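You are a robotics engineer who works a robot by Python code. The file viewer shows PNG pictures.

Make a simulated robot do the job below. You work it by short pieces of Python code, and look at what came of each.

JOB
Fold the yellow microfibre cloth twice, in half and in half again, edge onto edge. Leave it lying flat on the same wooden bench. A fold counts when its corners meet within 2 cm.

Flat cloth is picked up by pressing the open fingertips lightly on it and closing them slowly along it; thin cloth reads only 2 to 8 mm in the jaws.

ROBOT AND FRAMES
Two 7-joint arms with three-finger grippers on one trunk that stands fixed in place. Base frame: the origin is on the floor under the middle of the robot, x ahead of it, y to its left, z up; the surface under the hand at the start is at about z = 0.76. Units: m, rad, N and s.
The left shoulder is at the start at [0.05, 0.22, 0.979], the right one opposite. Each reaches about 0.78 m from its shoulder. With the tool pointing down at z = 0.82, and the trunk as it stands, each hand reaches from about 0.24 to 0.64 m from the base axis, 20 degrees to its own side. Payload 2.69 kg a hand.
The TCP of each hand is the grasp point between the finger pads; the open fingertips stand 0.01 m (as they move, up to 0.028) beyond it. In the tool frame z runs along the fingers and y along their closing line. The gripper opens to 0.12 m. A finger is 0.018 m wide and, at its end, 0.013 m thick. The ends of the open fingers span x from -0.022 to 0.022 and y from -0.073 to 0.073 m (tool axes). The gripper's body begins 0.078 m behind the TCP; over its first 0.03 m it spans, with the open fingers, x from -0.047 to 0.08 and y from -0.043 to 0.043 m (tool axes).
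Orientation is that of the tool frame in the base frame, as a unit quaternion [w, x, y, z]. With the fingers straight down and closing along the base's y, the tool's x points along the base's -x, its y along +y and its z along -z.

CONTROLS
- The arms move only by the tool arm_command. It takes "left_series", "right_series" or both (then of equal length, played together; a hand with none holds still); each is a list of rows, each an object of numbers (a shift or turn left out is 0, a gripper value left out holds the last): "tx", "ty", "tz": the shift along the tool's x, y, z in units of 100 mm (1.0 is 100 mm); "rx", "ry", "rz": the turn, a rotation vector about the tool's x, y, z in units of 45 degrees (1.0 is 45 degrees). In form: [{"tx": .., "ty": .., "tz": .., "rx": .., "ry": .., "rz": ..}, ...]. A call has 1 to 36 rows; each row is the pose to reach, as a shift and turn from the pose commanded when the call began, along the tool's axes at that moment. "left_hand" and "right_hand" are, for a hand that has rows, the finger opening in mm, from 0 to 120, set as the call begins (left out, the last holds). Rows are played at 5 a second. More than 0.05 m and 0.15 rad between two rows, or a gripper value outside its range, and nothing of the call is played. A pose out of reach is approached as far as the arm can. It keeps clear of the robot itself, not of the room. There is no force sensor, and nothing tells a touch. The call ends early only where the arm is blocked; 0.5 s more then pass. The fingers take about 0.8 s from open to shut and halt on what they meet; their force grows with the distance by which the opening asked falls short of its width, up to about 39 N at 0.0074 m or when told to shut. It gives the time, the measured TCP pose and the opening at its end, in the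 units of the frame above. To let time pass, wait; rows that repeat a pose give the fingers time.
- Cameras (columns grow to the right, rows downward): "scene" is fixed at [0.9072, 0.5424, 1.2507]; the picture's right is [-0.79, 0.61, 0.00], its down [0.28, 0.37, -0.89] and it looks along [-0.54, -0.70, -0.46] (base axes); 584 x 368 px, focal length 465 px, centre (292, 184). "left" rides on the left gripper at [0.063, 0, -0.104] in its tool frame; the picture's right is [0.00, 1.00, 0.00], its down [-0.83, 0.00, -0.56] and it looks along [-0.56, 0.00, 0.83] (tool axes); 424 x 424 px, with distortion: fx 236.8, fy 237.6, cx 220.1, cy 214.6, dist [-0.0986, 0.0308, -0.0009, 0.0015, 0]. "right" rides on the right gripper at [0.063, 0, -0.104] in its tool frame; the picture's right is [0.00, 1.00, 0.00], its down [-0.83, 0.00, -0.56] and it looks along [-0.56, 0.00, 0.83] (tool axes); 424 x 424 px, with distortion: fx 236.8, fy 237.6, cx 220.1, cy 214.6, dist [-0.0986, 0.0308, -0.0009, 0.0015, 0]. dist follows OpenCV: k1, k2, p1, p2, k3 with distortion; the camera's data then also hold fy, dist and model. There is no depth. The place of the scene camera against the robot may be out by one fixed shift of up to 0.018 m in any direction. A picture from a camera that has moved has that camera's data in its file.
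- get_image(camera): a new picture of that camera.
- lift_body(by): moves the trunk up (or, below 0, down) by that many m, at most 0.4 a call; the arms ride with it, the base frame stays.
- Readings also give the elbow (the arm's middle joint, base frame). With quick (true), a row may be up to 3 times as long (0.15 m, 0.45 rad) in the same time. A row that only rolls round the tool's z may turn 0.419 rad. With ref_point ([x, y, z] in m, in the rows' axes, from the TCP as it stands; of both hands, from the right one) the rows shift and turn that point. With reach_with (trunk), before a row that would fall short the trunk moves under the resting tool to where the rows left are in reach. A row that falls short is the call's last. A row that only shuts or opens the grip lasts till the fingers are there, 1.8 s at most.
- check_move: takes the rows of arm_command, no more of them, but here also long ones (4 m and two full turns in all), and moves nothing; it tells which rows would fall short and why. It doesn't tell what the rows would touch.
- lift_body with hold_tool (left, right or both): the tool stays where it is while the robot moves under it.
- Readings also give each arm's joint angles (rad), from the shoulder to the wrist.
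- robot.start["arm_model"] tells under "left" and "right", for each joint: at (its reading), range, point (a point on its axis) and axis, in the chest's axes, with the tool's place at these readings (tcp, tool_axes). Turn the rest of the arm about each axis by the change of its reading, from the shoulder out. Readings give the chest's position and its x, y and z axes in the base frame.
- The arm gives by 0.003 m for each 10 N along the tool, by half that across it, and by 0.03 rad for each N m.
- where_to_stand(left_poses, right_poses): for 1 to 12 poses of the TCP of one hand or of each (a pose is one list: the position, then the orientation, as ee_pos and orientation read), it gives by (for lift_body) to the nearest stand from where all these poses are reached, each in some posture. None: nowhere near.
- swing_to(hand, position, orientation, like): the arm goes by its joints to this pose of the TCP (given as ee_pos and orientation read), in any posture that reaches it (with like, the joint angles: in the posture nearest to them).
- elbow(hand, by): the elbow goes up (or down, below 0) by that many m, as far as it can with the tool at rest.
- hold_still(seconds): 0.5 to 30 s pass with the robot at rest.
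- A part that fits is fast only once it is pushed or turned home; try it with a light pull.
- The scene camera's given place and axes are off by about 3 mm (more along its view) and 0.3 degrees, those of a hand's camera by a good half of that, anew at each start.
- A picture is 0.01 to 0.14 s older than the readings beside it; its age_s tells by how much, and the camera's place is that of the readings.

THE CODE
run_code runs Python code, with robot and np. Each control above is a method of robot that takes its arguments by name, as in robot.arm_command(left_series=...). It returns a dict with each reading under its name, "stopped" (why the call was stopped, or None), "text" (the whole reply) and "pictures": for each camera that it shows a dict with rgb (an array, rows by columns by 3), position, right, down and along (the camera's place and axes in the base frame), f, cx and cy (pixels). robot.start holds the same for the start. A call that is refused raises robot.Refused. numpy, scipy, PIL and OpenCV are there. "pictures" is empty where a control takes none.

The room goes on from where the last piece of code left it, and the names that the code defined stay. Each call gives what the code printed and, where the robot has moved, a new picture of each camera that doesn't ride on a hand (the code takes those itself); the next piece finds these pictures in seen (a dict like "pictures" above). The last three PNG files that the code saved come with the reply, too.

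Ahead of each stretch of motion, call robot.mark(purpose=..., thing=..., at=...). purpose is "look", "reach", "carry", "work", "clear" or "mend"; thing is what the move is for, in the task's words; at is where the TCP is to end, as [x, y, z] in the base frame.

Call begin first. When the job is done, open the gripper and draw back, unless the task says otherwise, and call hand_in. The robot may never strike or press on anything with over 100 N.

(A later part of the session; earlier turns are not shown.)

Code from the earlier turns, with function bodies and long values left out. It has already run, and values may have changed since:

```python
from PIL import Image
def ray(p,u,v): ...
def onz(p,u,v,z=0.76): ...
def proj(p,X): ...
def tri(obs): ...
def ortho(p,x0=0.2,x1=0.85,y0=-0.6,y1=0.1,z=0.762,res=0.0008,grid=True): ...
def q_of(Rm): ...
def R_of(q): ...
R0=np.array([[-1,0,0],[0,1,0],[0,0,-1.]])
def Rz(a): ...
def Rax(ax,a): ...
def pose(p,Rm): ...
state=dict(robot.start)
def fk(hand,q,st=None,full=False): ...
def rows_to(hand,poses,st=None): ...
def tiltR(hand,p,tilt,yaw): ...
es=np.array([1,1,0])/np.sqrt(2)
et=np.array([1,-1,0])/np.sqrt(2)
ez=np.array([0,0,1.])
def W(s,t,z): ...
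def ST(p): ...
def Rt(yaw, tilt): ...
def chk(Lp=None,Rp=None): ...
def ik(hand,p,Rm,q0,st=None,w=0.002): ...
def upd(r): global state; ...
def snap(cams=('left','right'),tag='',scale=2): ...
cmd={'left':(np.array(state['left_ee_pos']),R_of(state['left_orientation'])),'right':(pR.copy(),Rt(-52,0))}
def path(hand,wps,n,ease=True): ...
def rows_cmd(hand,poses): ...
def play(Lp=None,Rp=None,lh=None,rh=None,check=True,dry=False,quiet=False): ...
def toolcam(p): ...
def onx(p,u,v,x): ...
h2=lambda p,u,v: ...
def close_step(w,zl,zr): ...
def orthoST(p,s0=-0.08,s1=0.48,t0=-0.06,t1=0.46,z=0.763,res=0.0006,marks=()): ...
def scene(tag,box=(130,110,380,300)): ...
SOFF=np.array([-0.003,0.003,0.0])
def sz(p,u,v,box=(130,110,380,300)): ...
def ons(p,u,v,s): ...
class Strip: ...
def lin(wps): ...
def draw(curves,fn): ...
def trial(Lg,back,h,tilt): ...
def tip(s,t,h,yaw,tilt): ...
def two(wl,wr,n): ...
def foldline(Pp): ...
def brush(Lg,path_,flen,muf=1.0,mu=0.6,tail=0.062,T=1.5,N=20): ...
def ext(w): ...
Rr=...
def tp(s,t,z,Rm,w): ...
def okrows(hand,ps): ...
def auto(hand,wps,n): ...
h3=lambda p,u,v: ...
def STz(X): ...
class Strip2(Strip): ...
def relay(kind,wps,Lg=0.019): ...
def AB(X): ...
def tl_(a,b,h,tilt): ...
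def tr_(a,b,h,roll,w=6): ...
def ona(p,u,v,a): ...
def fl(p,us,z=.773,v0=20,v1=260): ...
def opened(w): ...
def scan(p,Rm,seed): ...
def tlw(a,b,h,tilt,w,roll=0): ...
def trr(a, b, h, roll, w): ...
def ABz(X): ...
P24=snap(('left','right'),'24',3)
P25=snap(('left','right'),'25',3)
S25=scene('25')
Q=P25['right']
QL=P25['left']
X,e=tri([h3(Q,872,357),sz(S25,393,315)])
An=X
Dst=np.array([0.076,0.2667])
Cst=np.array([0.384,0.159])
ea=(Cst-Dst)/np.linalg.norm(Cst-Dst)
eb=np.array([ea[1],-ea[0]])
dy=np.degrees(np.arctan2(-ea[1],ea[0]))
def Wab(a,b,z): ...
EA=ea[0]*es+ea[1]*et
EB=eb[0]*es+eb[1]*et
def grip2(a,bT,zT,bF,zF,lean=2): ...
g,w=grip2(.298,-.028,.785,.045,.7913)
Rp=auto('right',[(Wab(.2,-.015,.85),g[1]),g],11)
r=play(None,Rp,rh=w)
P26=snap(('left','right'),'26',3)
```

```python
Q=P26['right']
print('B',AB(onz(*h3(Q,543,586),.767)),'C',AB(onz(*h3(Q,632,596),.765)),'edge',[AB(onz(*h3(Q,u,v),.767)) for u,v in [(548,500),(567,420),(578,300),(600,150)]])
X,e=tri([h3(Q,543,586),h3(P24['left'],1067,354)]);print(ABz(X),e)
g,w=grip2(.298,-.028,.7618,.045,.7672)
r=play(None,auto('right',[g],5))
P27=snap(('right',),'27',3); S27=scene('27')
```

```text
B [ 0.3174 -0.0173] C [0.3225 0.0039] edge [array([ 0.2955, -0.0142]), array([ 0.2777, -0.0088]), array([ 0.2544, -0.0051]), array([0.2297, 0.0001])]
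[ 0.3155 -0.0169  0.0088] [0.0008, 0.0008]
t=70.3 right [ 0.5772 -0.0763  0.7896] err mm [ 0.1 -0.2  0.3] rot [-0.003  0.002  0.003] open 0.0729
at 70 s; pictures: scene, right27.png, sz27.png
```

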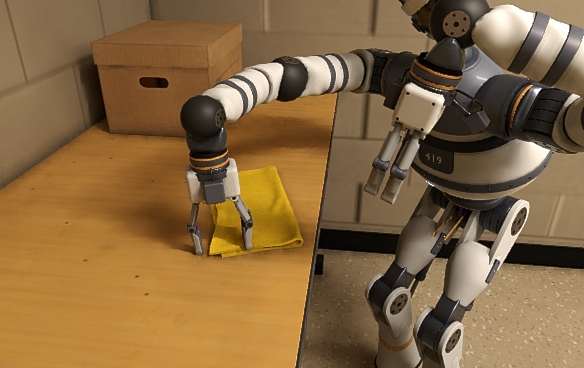

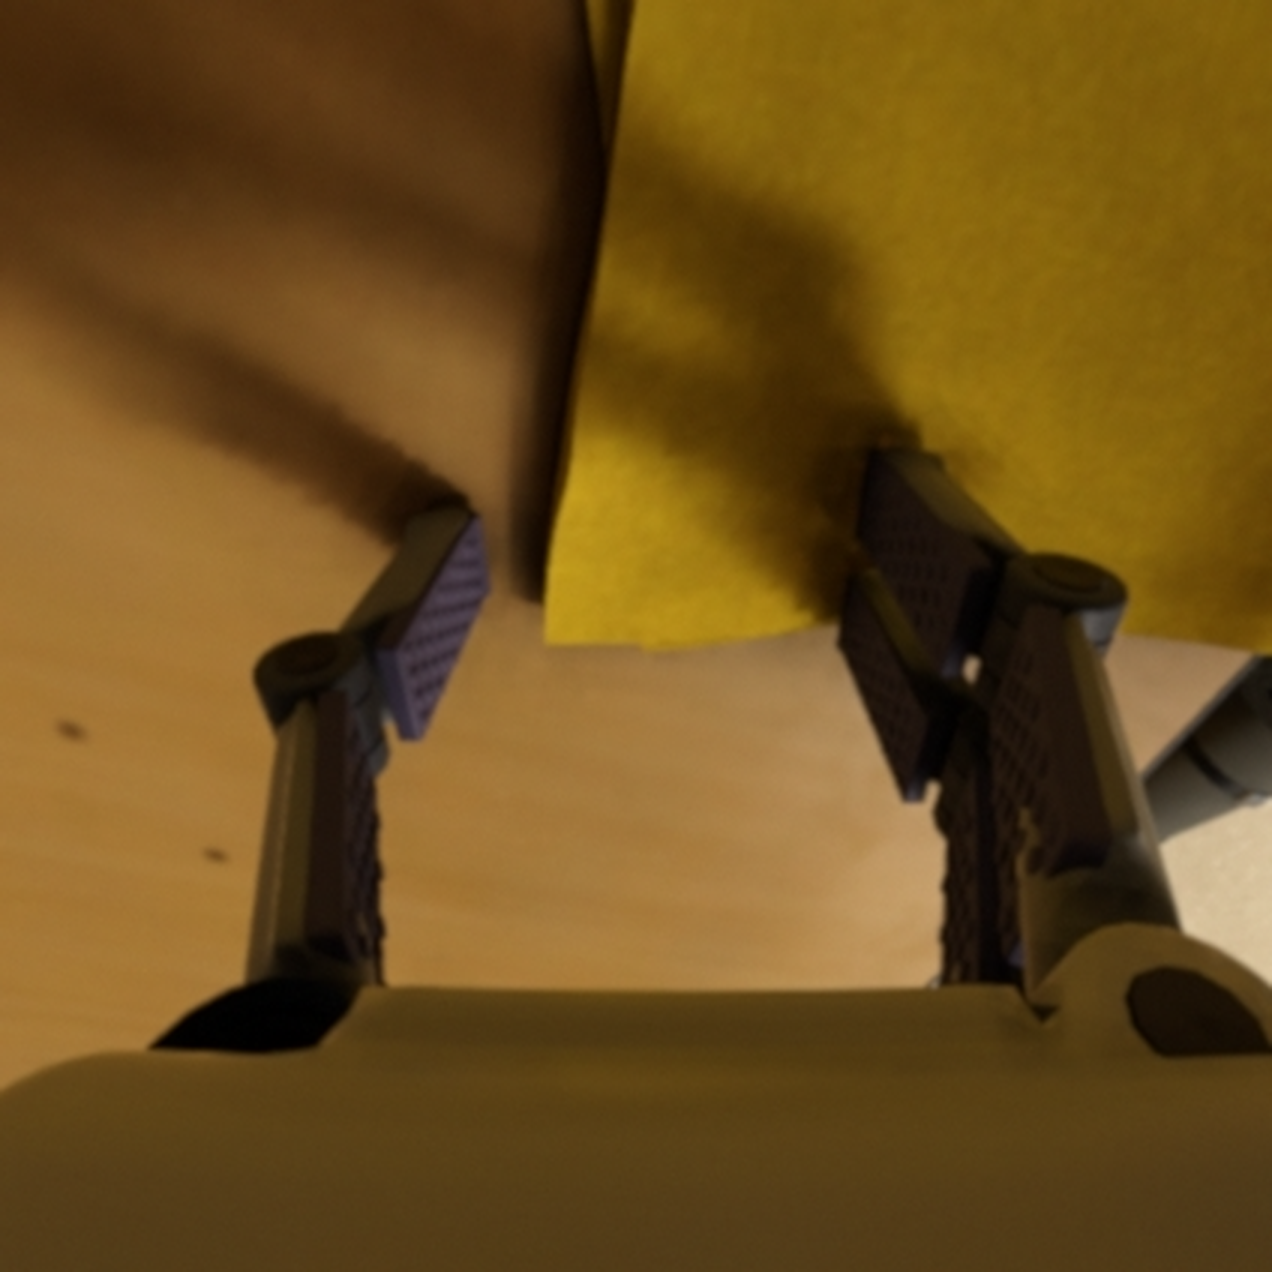

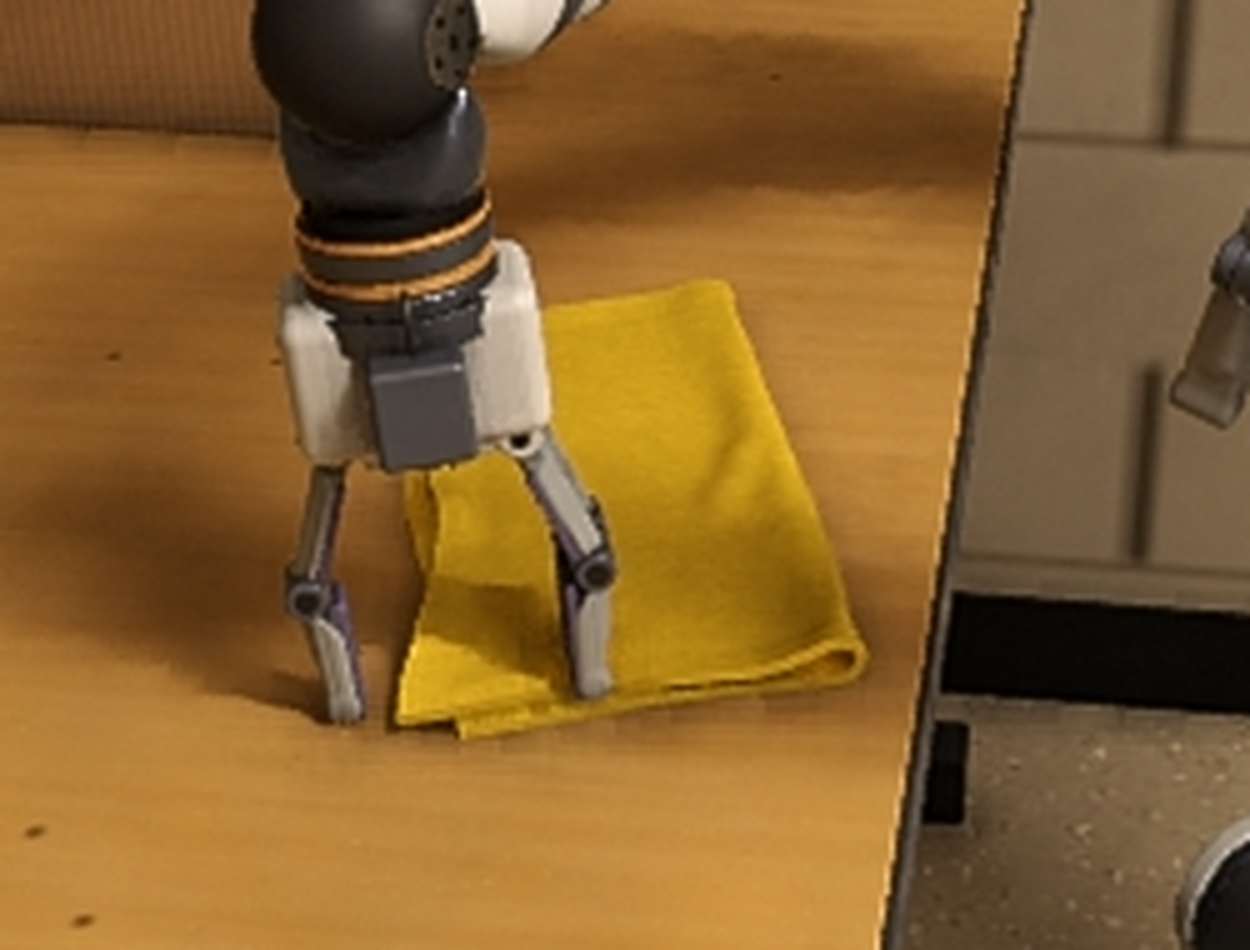

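```python
for bT,zT in [(-.017,.7625),(-.008,.763),(.000,.7642)]:
    g,w=grip2(.298,bT,zT,.045,.7668); r=play(None,[g],rh=w,check=False)
P28=snap(('right',),'28',3); S28=scene('28')
```

```text
t=71.1 right [ 0.5712 -0.0732  0.7925] err mm [-0.9  0.6  1.3] rot [ 0.002 -0.006  0.002] open 0.0621
t=71.9 right [ 0.5688 -0.0722  0.7933] err mm [ 0.7 -0.3  0.9] rot [-0.003 -0.005  0.002] open 0.0523
t=72.8 right [ 0.563  -0.0694  0.7943] err mm [-1.1  0.6  0.8] rot [-0.006  0.002  0.004] open 0.0417
at 73 s; pictures: scene, right28.png, sz28.png
```

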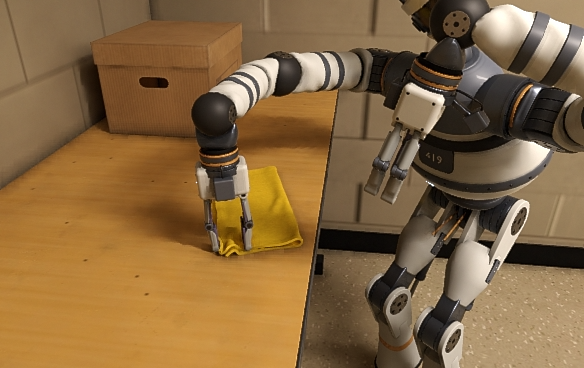

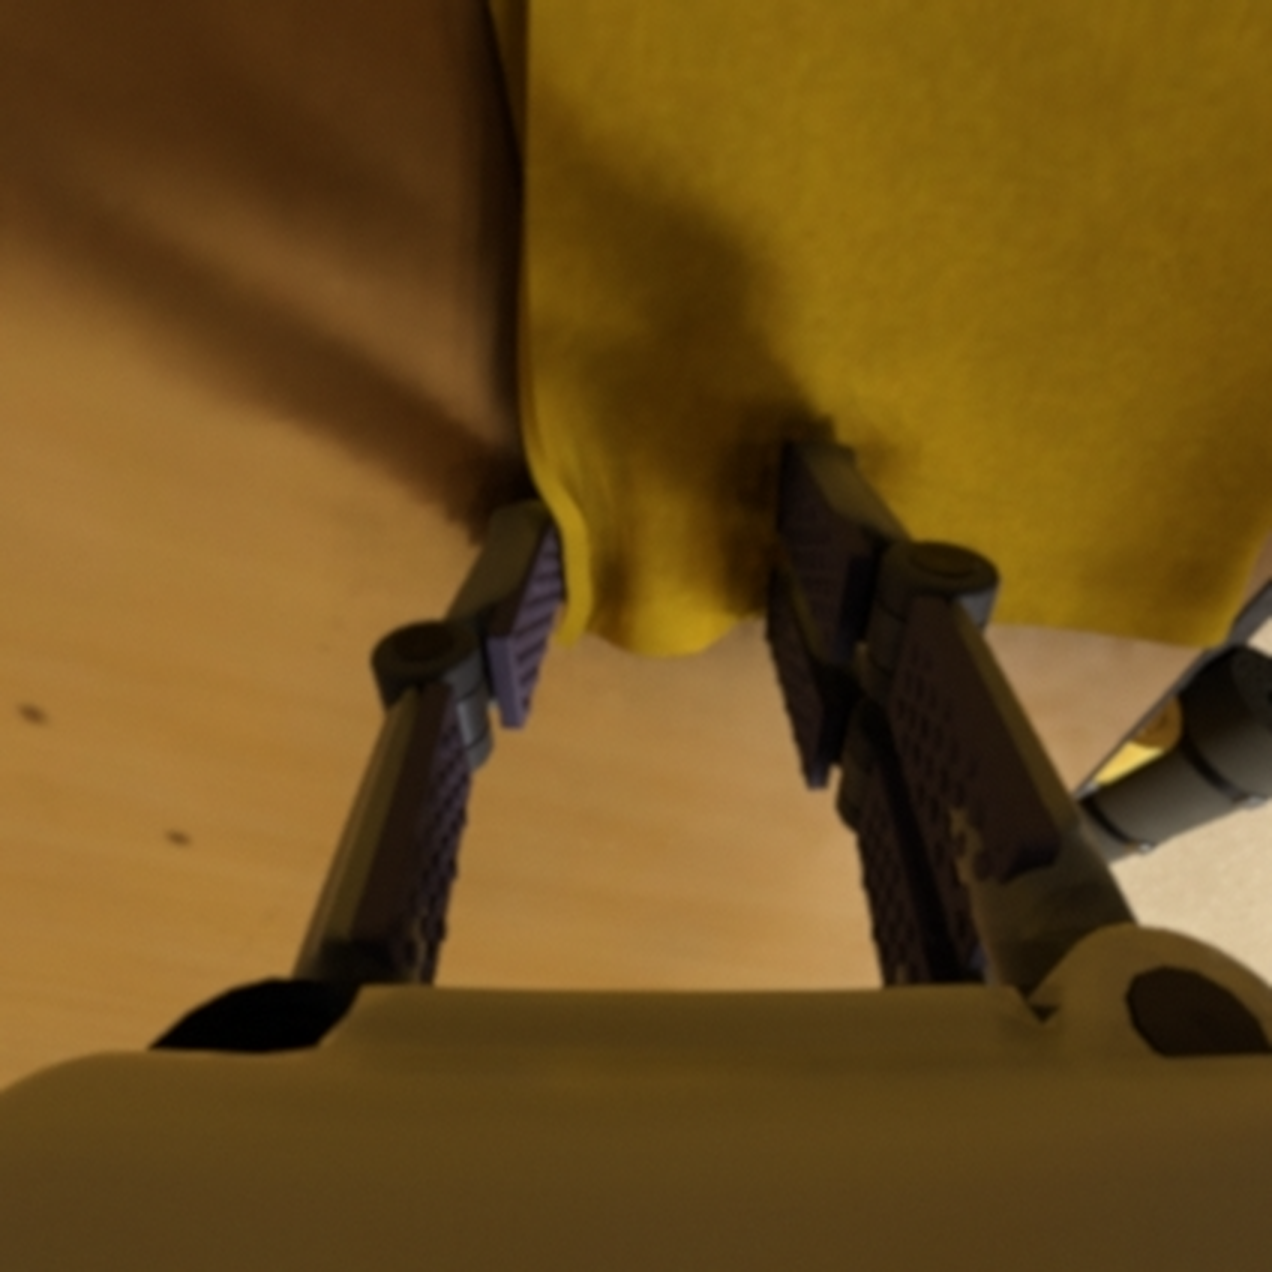

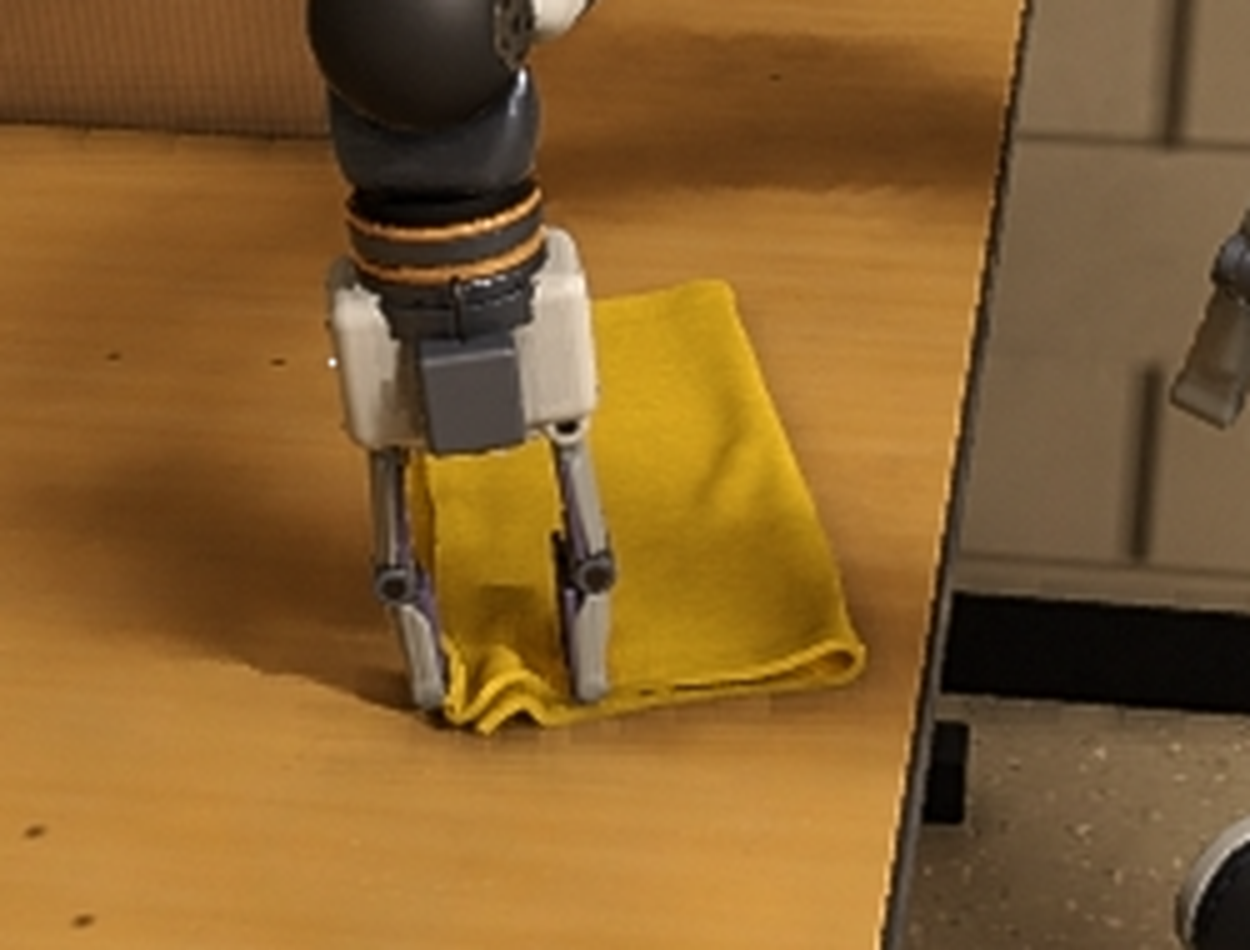

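```python
ps=[grip2(.298,.001,zT,.045,.7668)[0] for zT in (.768,.771,.773)]
r=play(None,ps,check=False)
P29=snap(('right',),'29',3); S29=scene('29',(190,215,270,275))
Image.fromarray(S29['rgb']).crop((195,220,275,270)).resize((1280,800),Image.BICUBIC).save('sz29.png')
```

```text
t=73.7 right [ 0.5596 -0.0684  0.7987] err mm [-0.1 -0.5  0.8] rot [0.001 0.002 0.004] open 0.0417
at 74 s; pictures: scene, right29.png, sz29.png
```

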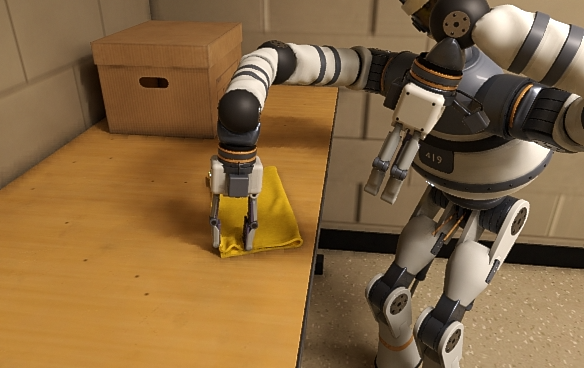

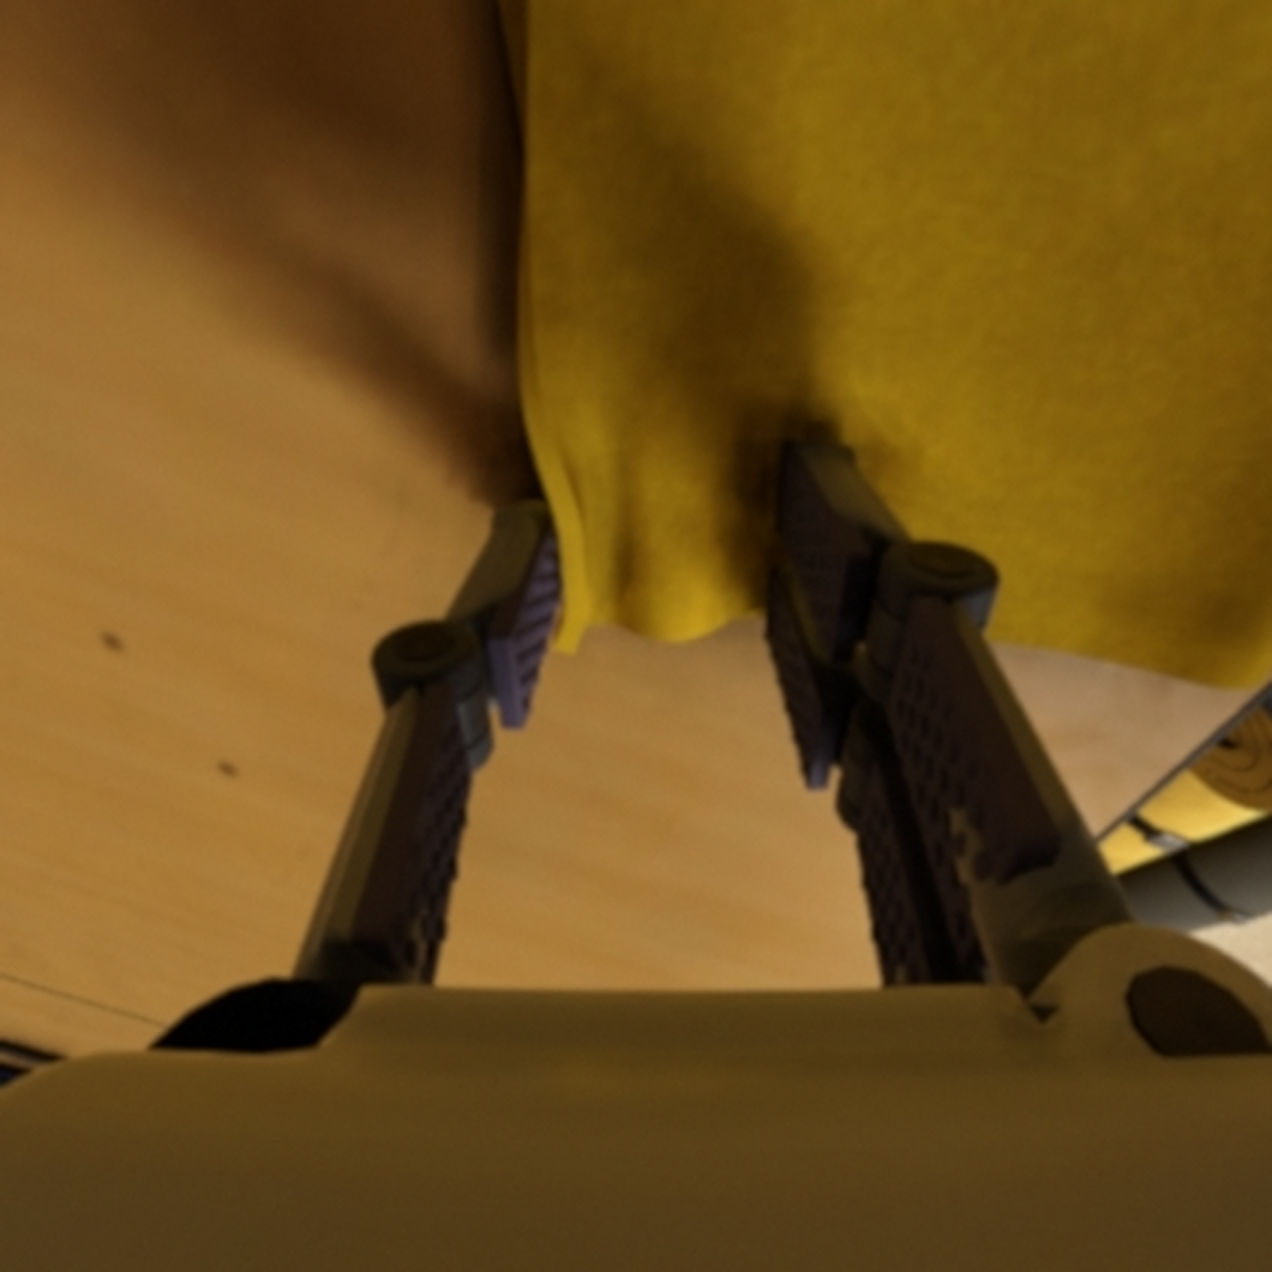

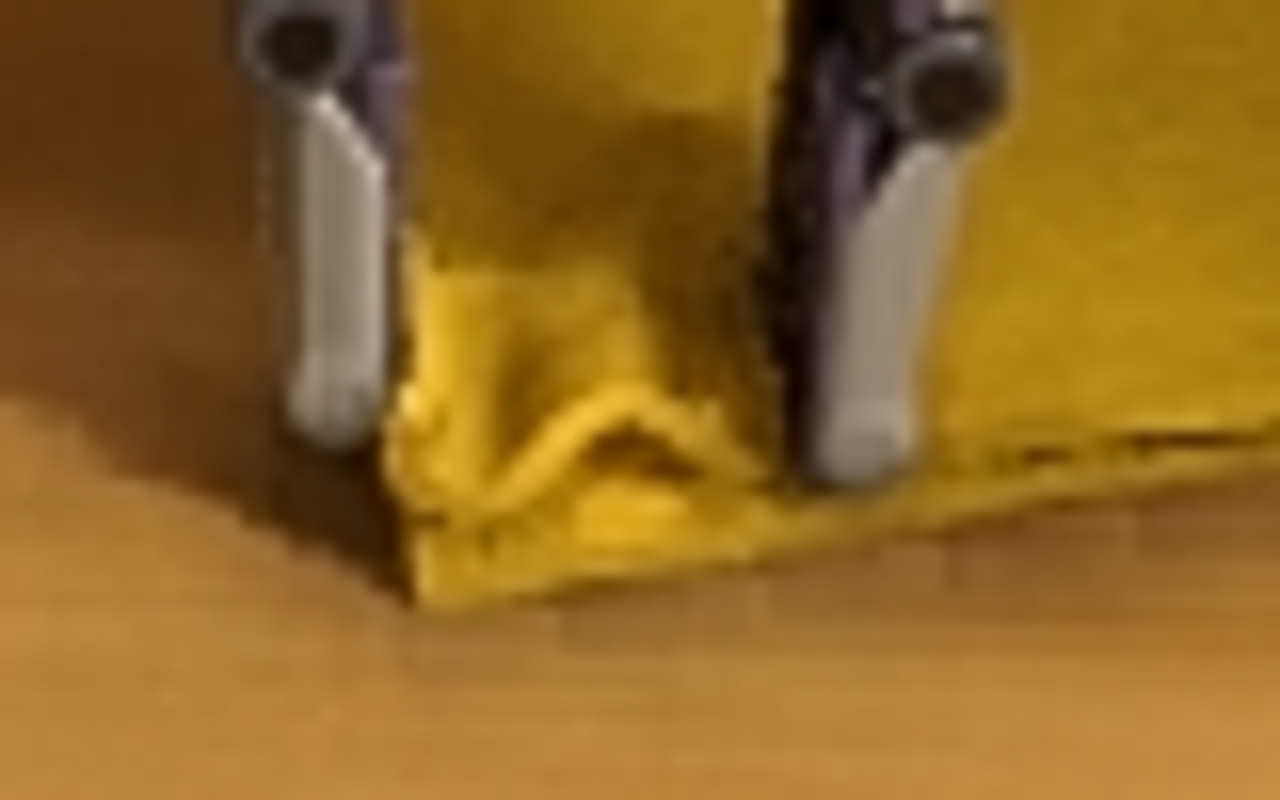

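```python
g,w=grip2(.298,.016,.772,.045,.7668); r=play(None,[grip2(.298,.009,.7725,.045,.7668)[0],g],rh=w,check=False)
ps=[grip2(.298,.016,zT,.045,zF)[0] for zT,zF in ((.768,.7675),(.765,.769),(.7645,.7705))]
r=play(None,ps)
g,w=grip2(.298,.016,.7652,.07,.7712); r=play(None,[g],rh=w)
g,w=grip2(.298,.016,.7645,.095,.7715); r=play(None,[g],rh=w)
def zoom(tag,box=(195,215,315,275),k=11):
    p=dict(robot.get_image(camera='scene')['pictures']['scene']); p['position']=p['position']+SOFF
    Image.fromarray(p['rgb']).crop(box).resize(((box[2]-box[0])*k,(box[3]-box[1])*k),Image.BICUBIC).save(f'zz{tag}.png'); return p
P30=snap(('right',),'30',3); S30=zoom('30')
```

```text
t=74.8 right [ 0.552  -0.0639  0.7972] err mm [-0.5  0.6 -0.4] rot [-0.004  0.005  0.002] open 0.0273
t=75.8 right [ 0.5605 -0.0684  0.7973] err mm [ 1.  -0.6  1.7] rot [-0.003 -0.002  0.   ] open 0.0273
t=76.6 right [ 0.5471 -0.0632  0.795 ] err mm [ 0.3 -1.6 -0.6] rot [-0.    -0.002  0.002] open 0.0538
t=77.4 right [ 0.5365 -0.0553  0.7917] err mm [1.5 0.5 0.1] rot [ 0.     0.    -0.001] open 0.0788
at 77 s; pictures: scene, right30.png, zz30.png
```

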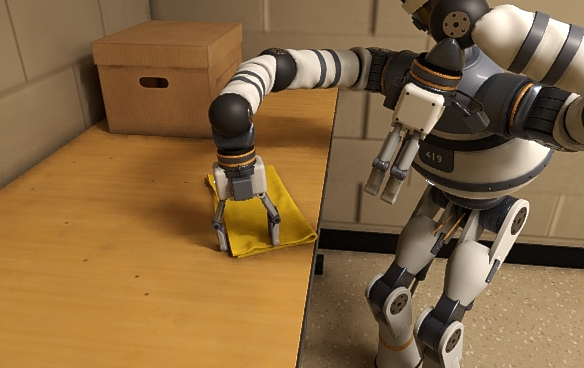

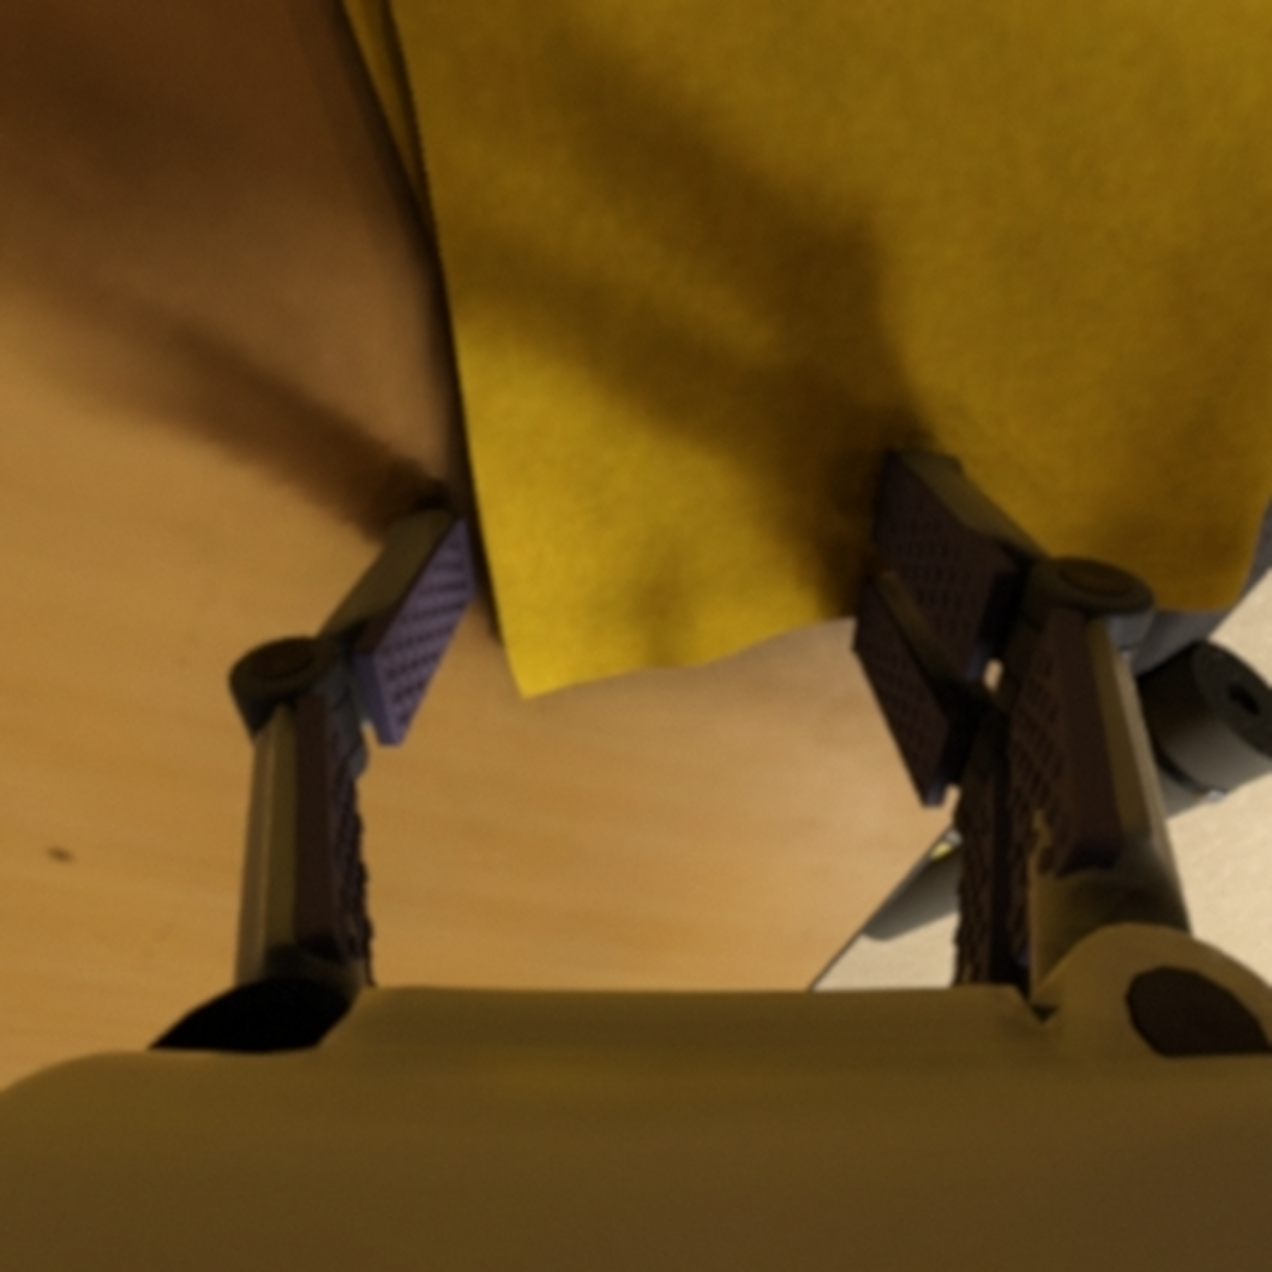

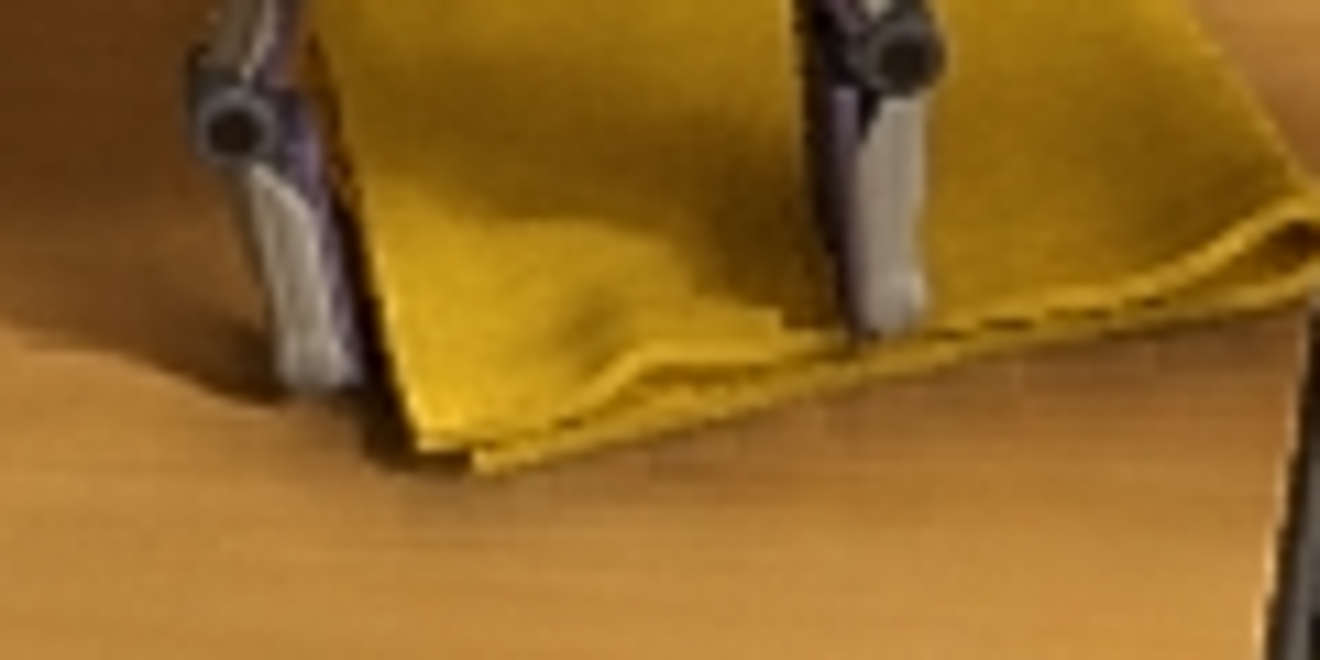

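```python
def zz(p,u,v,box=(195,215,315,275),k=11): return (p,box[0]+(u+.5)/k-.5,box[1]+(v+.5)/k-.5)
Q=P30['right']
X,e=tri([h3(Q,525,696),zz(S30,418,445)]);print('B tri',ABz(X),STz(X),e)
print('B',AB(onz(*zz(S30,418,445),.769)),'C',AB(onz(*zz(S30,474,467),.763)),STz(onz(*zz(S30,474,467),.763)))
P31=snap(('left',),'31',3); S31=scene('31')
Image.fromarray(orthoST(S31,t1=0.33,z=.767,s0=-.02,s1=.44,t0=-.04,res=.0004)).save('oS.png')
```

```text
B tri [0.3346 0.021  0.0045] [0.3849 0.1364 0.7675] [0.0038, 0.0038]
B [0.3358 0.0172] C [0.3352 0.0257] [0.3839 0.1318 0.763 ]
at 77 s; pictures: left31.png, sz31.png, oS.png
```

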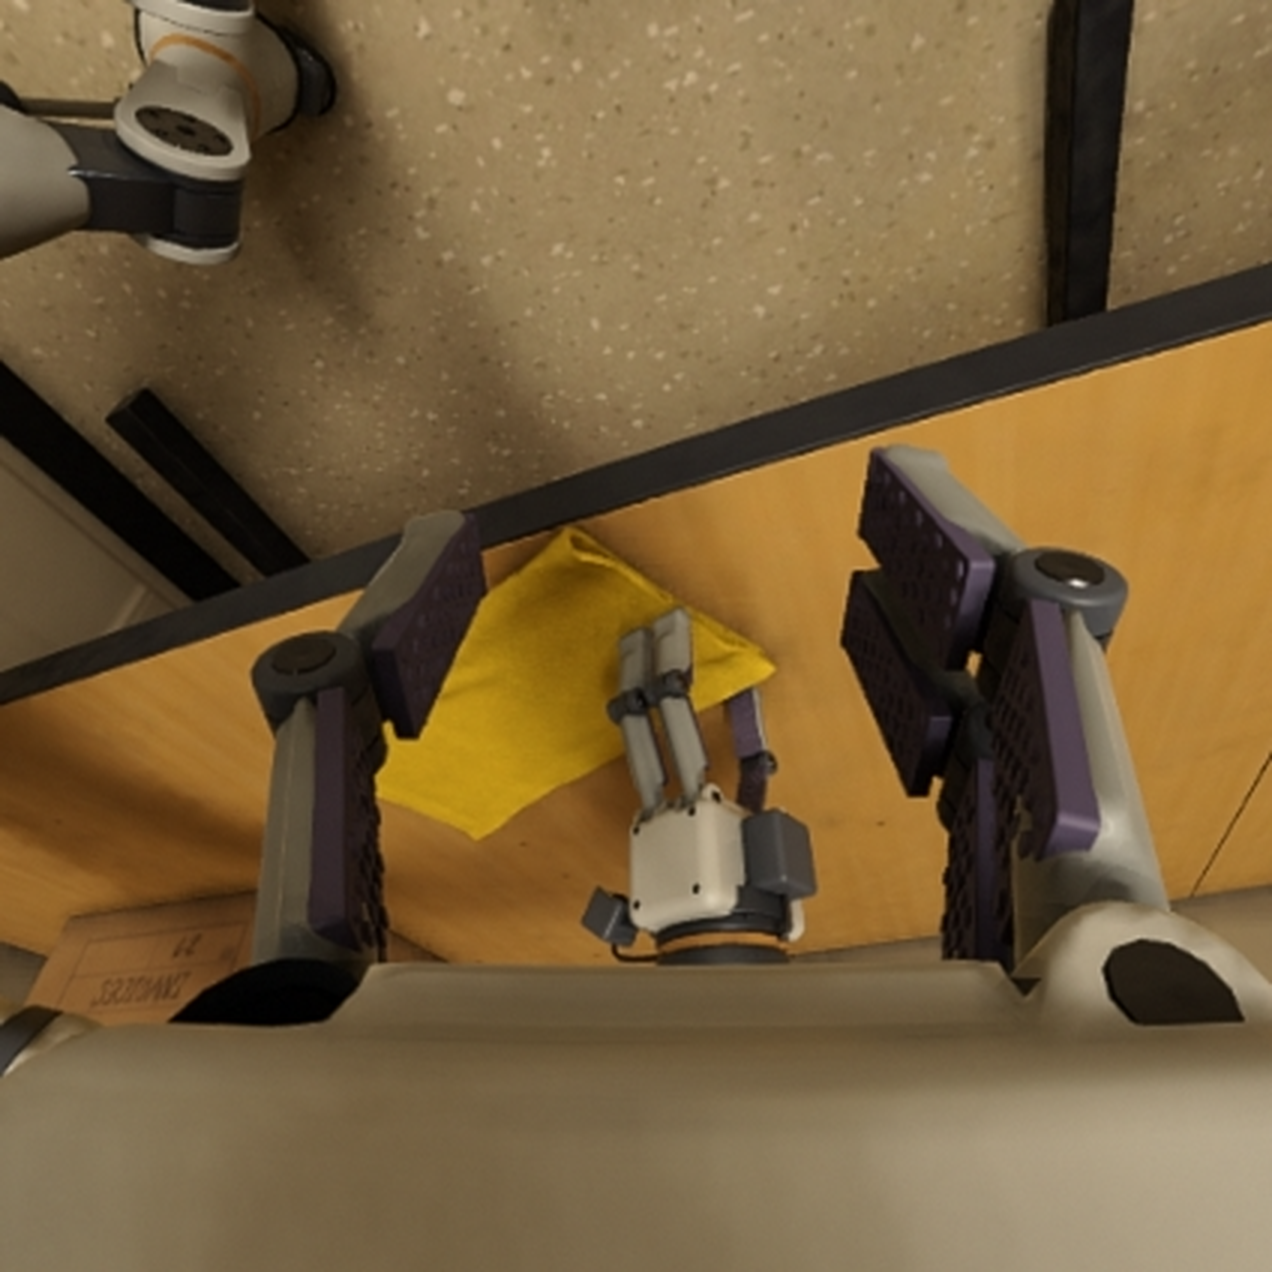

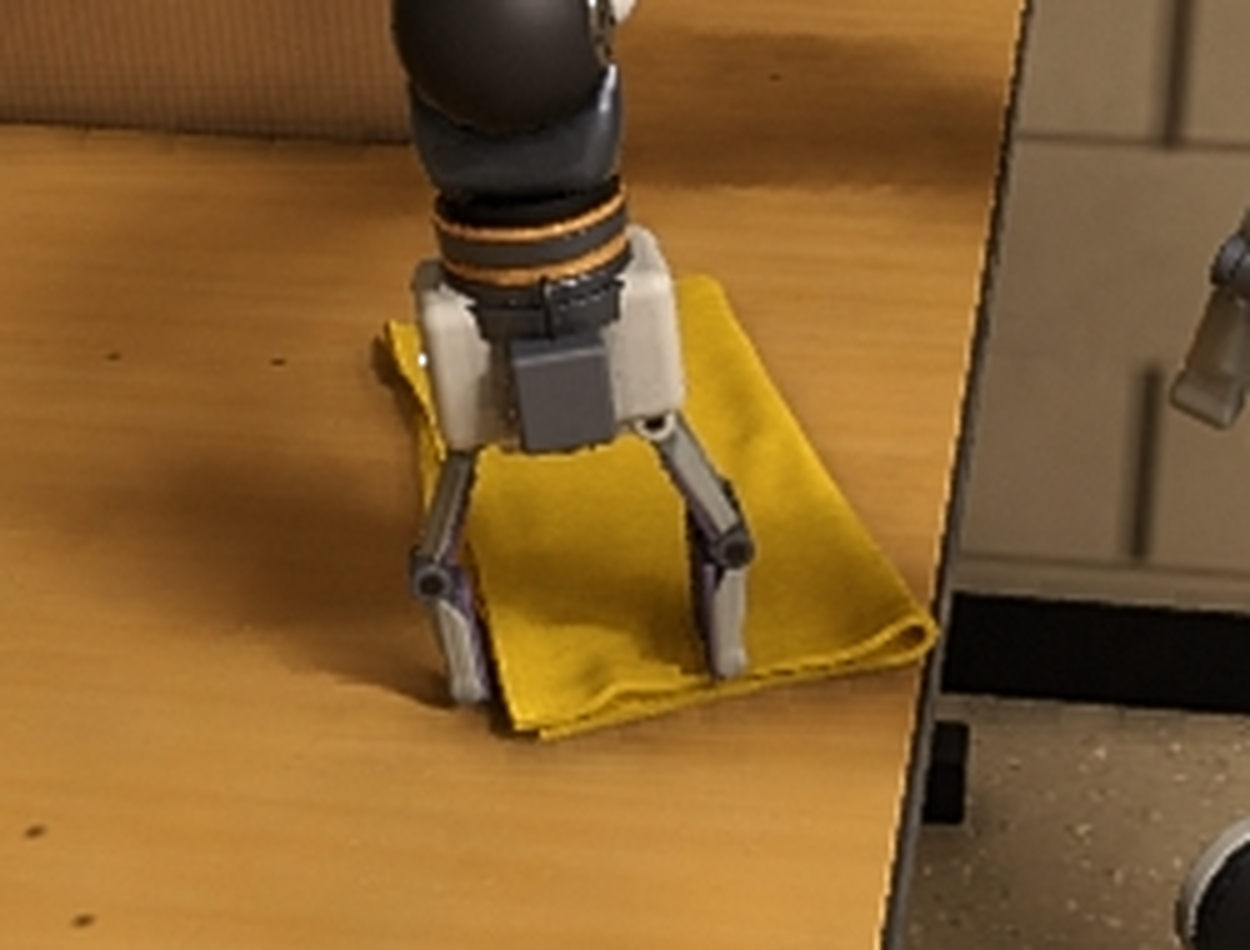

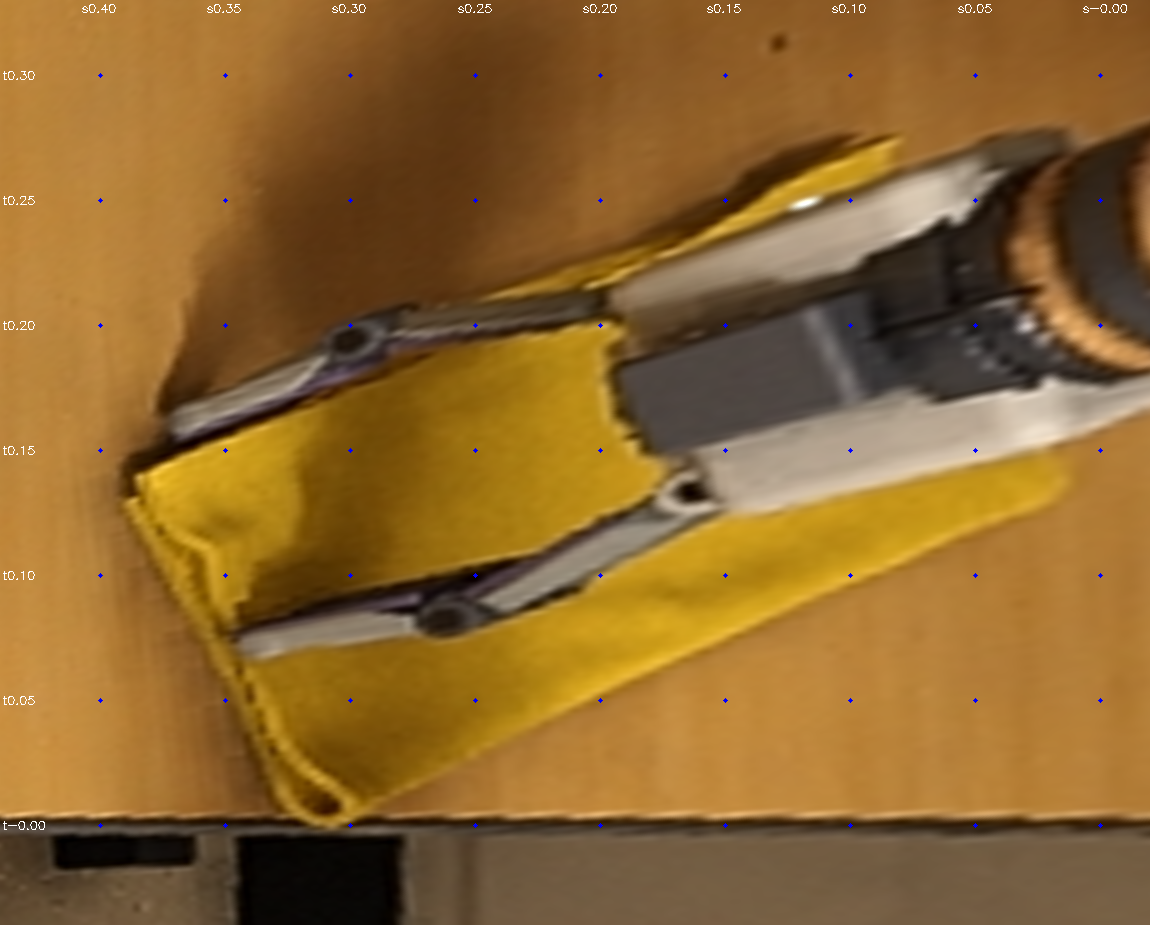

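```python
pR_,RR=cmd['right']
Dst=np.array([0.088,0.269]); Cst=np.array([0.384,0.132]); ea=(Cst-Dst)/np.linalg.norm(Cst-Dst); eb=np.array([ea[1],-ea[0]]); dy=np.degrees(np.arctan2(-ea[1],ea[0])); print(dy)
EA=ea[0]*es+ea[1]*et; EB=eb[0]*es+eb[1]*et
def R2(roll,dyaw=0): # closing along a, two fingers on +a; roll>0: fingers point toward +a
    Rm=Rz(-45+dy+dyaw)@R0; ax=np.cross(Rm[:,2],Rm[:,1]); return Rax(ax,roll)@Rm
print(R2(0)[:,1]@EA,R2(0)[:,0]@EB,R2(30)[:,2]@EA)
def t2(a,b,z,roll,w,dyaw=0): Rm=R2(roll,dyaw); return (Wab(a,b,z)-ext(w)*Rm[:,2],Rm)
Rp=auto('right',[(pR_+0.03*ez,Rz(-12)@RR),t2(.292,.072,.815,0,41)],14); print(len(Rp))
# whole second fold, dry
seq=[t2(.292,.072,.815,0,41),t2(.292,.072,.766,0,41),t2(.275,.072,.766,0,10),t2(.24,.072,.83,0,10),t2(.19,.072,.865,10,10),t2(.14,.072,.85,30,10),t2(.09,.072,.815,48,10),t2(.055,.072,.795,58,10),t2(.01,.072,.81,45,30),t2(.0,.072,.88,20,30)]
print(play(None,seq,dry=True))
q=np.array(state['right_joint angles'])
for p,Rm in seq:
    q,e=ik('right',p,Rm,q); pts=fk('right',q,full=True)[2]; print(q.round(2),round(e,4),'wr',STz(pts[5]),'el',STz(pts[3]))
```

```text
24.836485063071727
0.9999999999999997 0.9999999999999997 0.49999999999999983
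16
every row is in reach
[ 2.4   0.18  1.24  1.24 -1.13 -1.46  1.32] 0.0 wr [0.3228 0.081  1.0634] el [0.054  0.1045 1.0798]
[ 2.33  0.19  1.2   1.28 -1.18 -1.37  1.35] 0.0 wr [0.3227 0.081  1.0144] el [0.0576 0.1107 1.0576]
[ 2.34  0.25  1.19  1.36 -1.2  -1.36  1.36] 0.0 wr [0.3073 0.0881 1.0133] el [0.0432 0.1207 1.0605]
[ 2.47  0.36  1.23  1.44 -1.13 -1.47  1.33] 0.0 wr [0.2756 0.1028 1.0773] el [0.0071 0.1298 1.093 ]
[ 2.54  0.66  1.28  1.66 -1.12 -1.41  1.29] 0.0 wr [0.1912 0.1419 1.1085] el [-0.0782  0.1577  1.0949]
[ 2.46  1.11  1.31  1.91 -1.11 -1.16  1.09] 0.0 wr [0.0726 0.1968 1.0641] el [-0.1951  0.1685  1.0399]
[ 2.31  1.44  1.26  1.94 -0.9  -0.95  0.62] 0.0 wr [-0.0273  0.243   0.9805] el [-0.2767  0.1392  0.99  ]
[ 2.22  1.55  1.18  1.85 -0.62 -0.93  0.21] 0.0 wr [-0.0826  0.2686  0.9261] el [-0.3032  0.1205  0.9755]
[ 2.32  1.59  1.3   1.85 -0.89 -1.17  0.48] 0.0 wr [-0.0926  0.2732  0.9857] el [-0.311   0.1141  0.9787]
[ 2.59  1.34  1.37  1.84 -1.13 -1.61  0.91] 0.0 wr [-0.0194  0.2393  1.1135] el [-0.2576  0.1464  1.026 ]
at 77 s; pictures: scene
```

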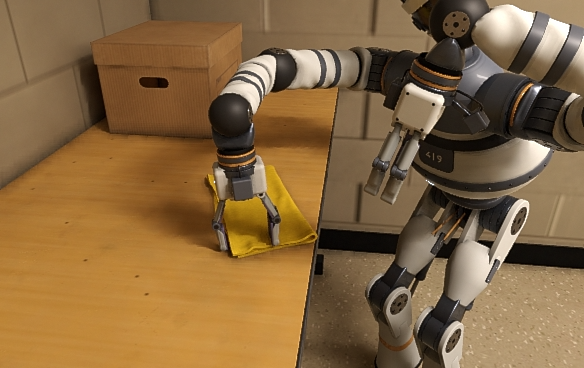

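```python
old=cmd['right']; cmd['right']=(pR_+0.016*ez,RR)
rest=auto('right',[(pR_+0.04*ez,Rz(-30)@RR),t2(.292,.072,.81,0,41)],13); cmd['right']=old
Rp=[(pR_+0.008*ez,RR),(pR_+0.016*ez,RR)]+rest
robot.mark(purpose='reach',thing='middle of the left short edge of the folded yellow cloth',at=t2(.292,.072,.766,0,41)[0].tolist())
r=play(None,Rp,rh=41)
P32=snap(('left','right'),'32',3); S32=scene('32')
```

```text
t=81.1 right [ 0.4973 -0.0407  0.8362] err mm [-0.2  0.4 -1.7] rot [ 0.004 -0.003 -0.002] open 0.0411
at 81 s; pictures: scene, left32.png, right32.png, sz32.png
```

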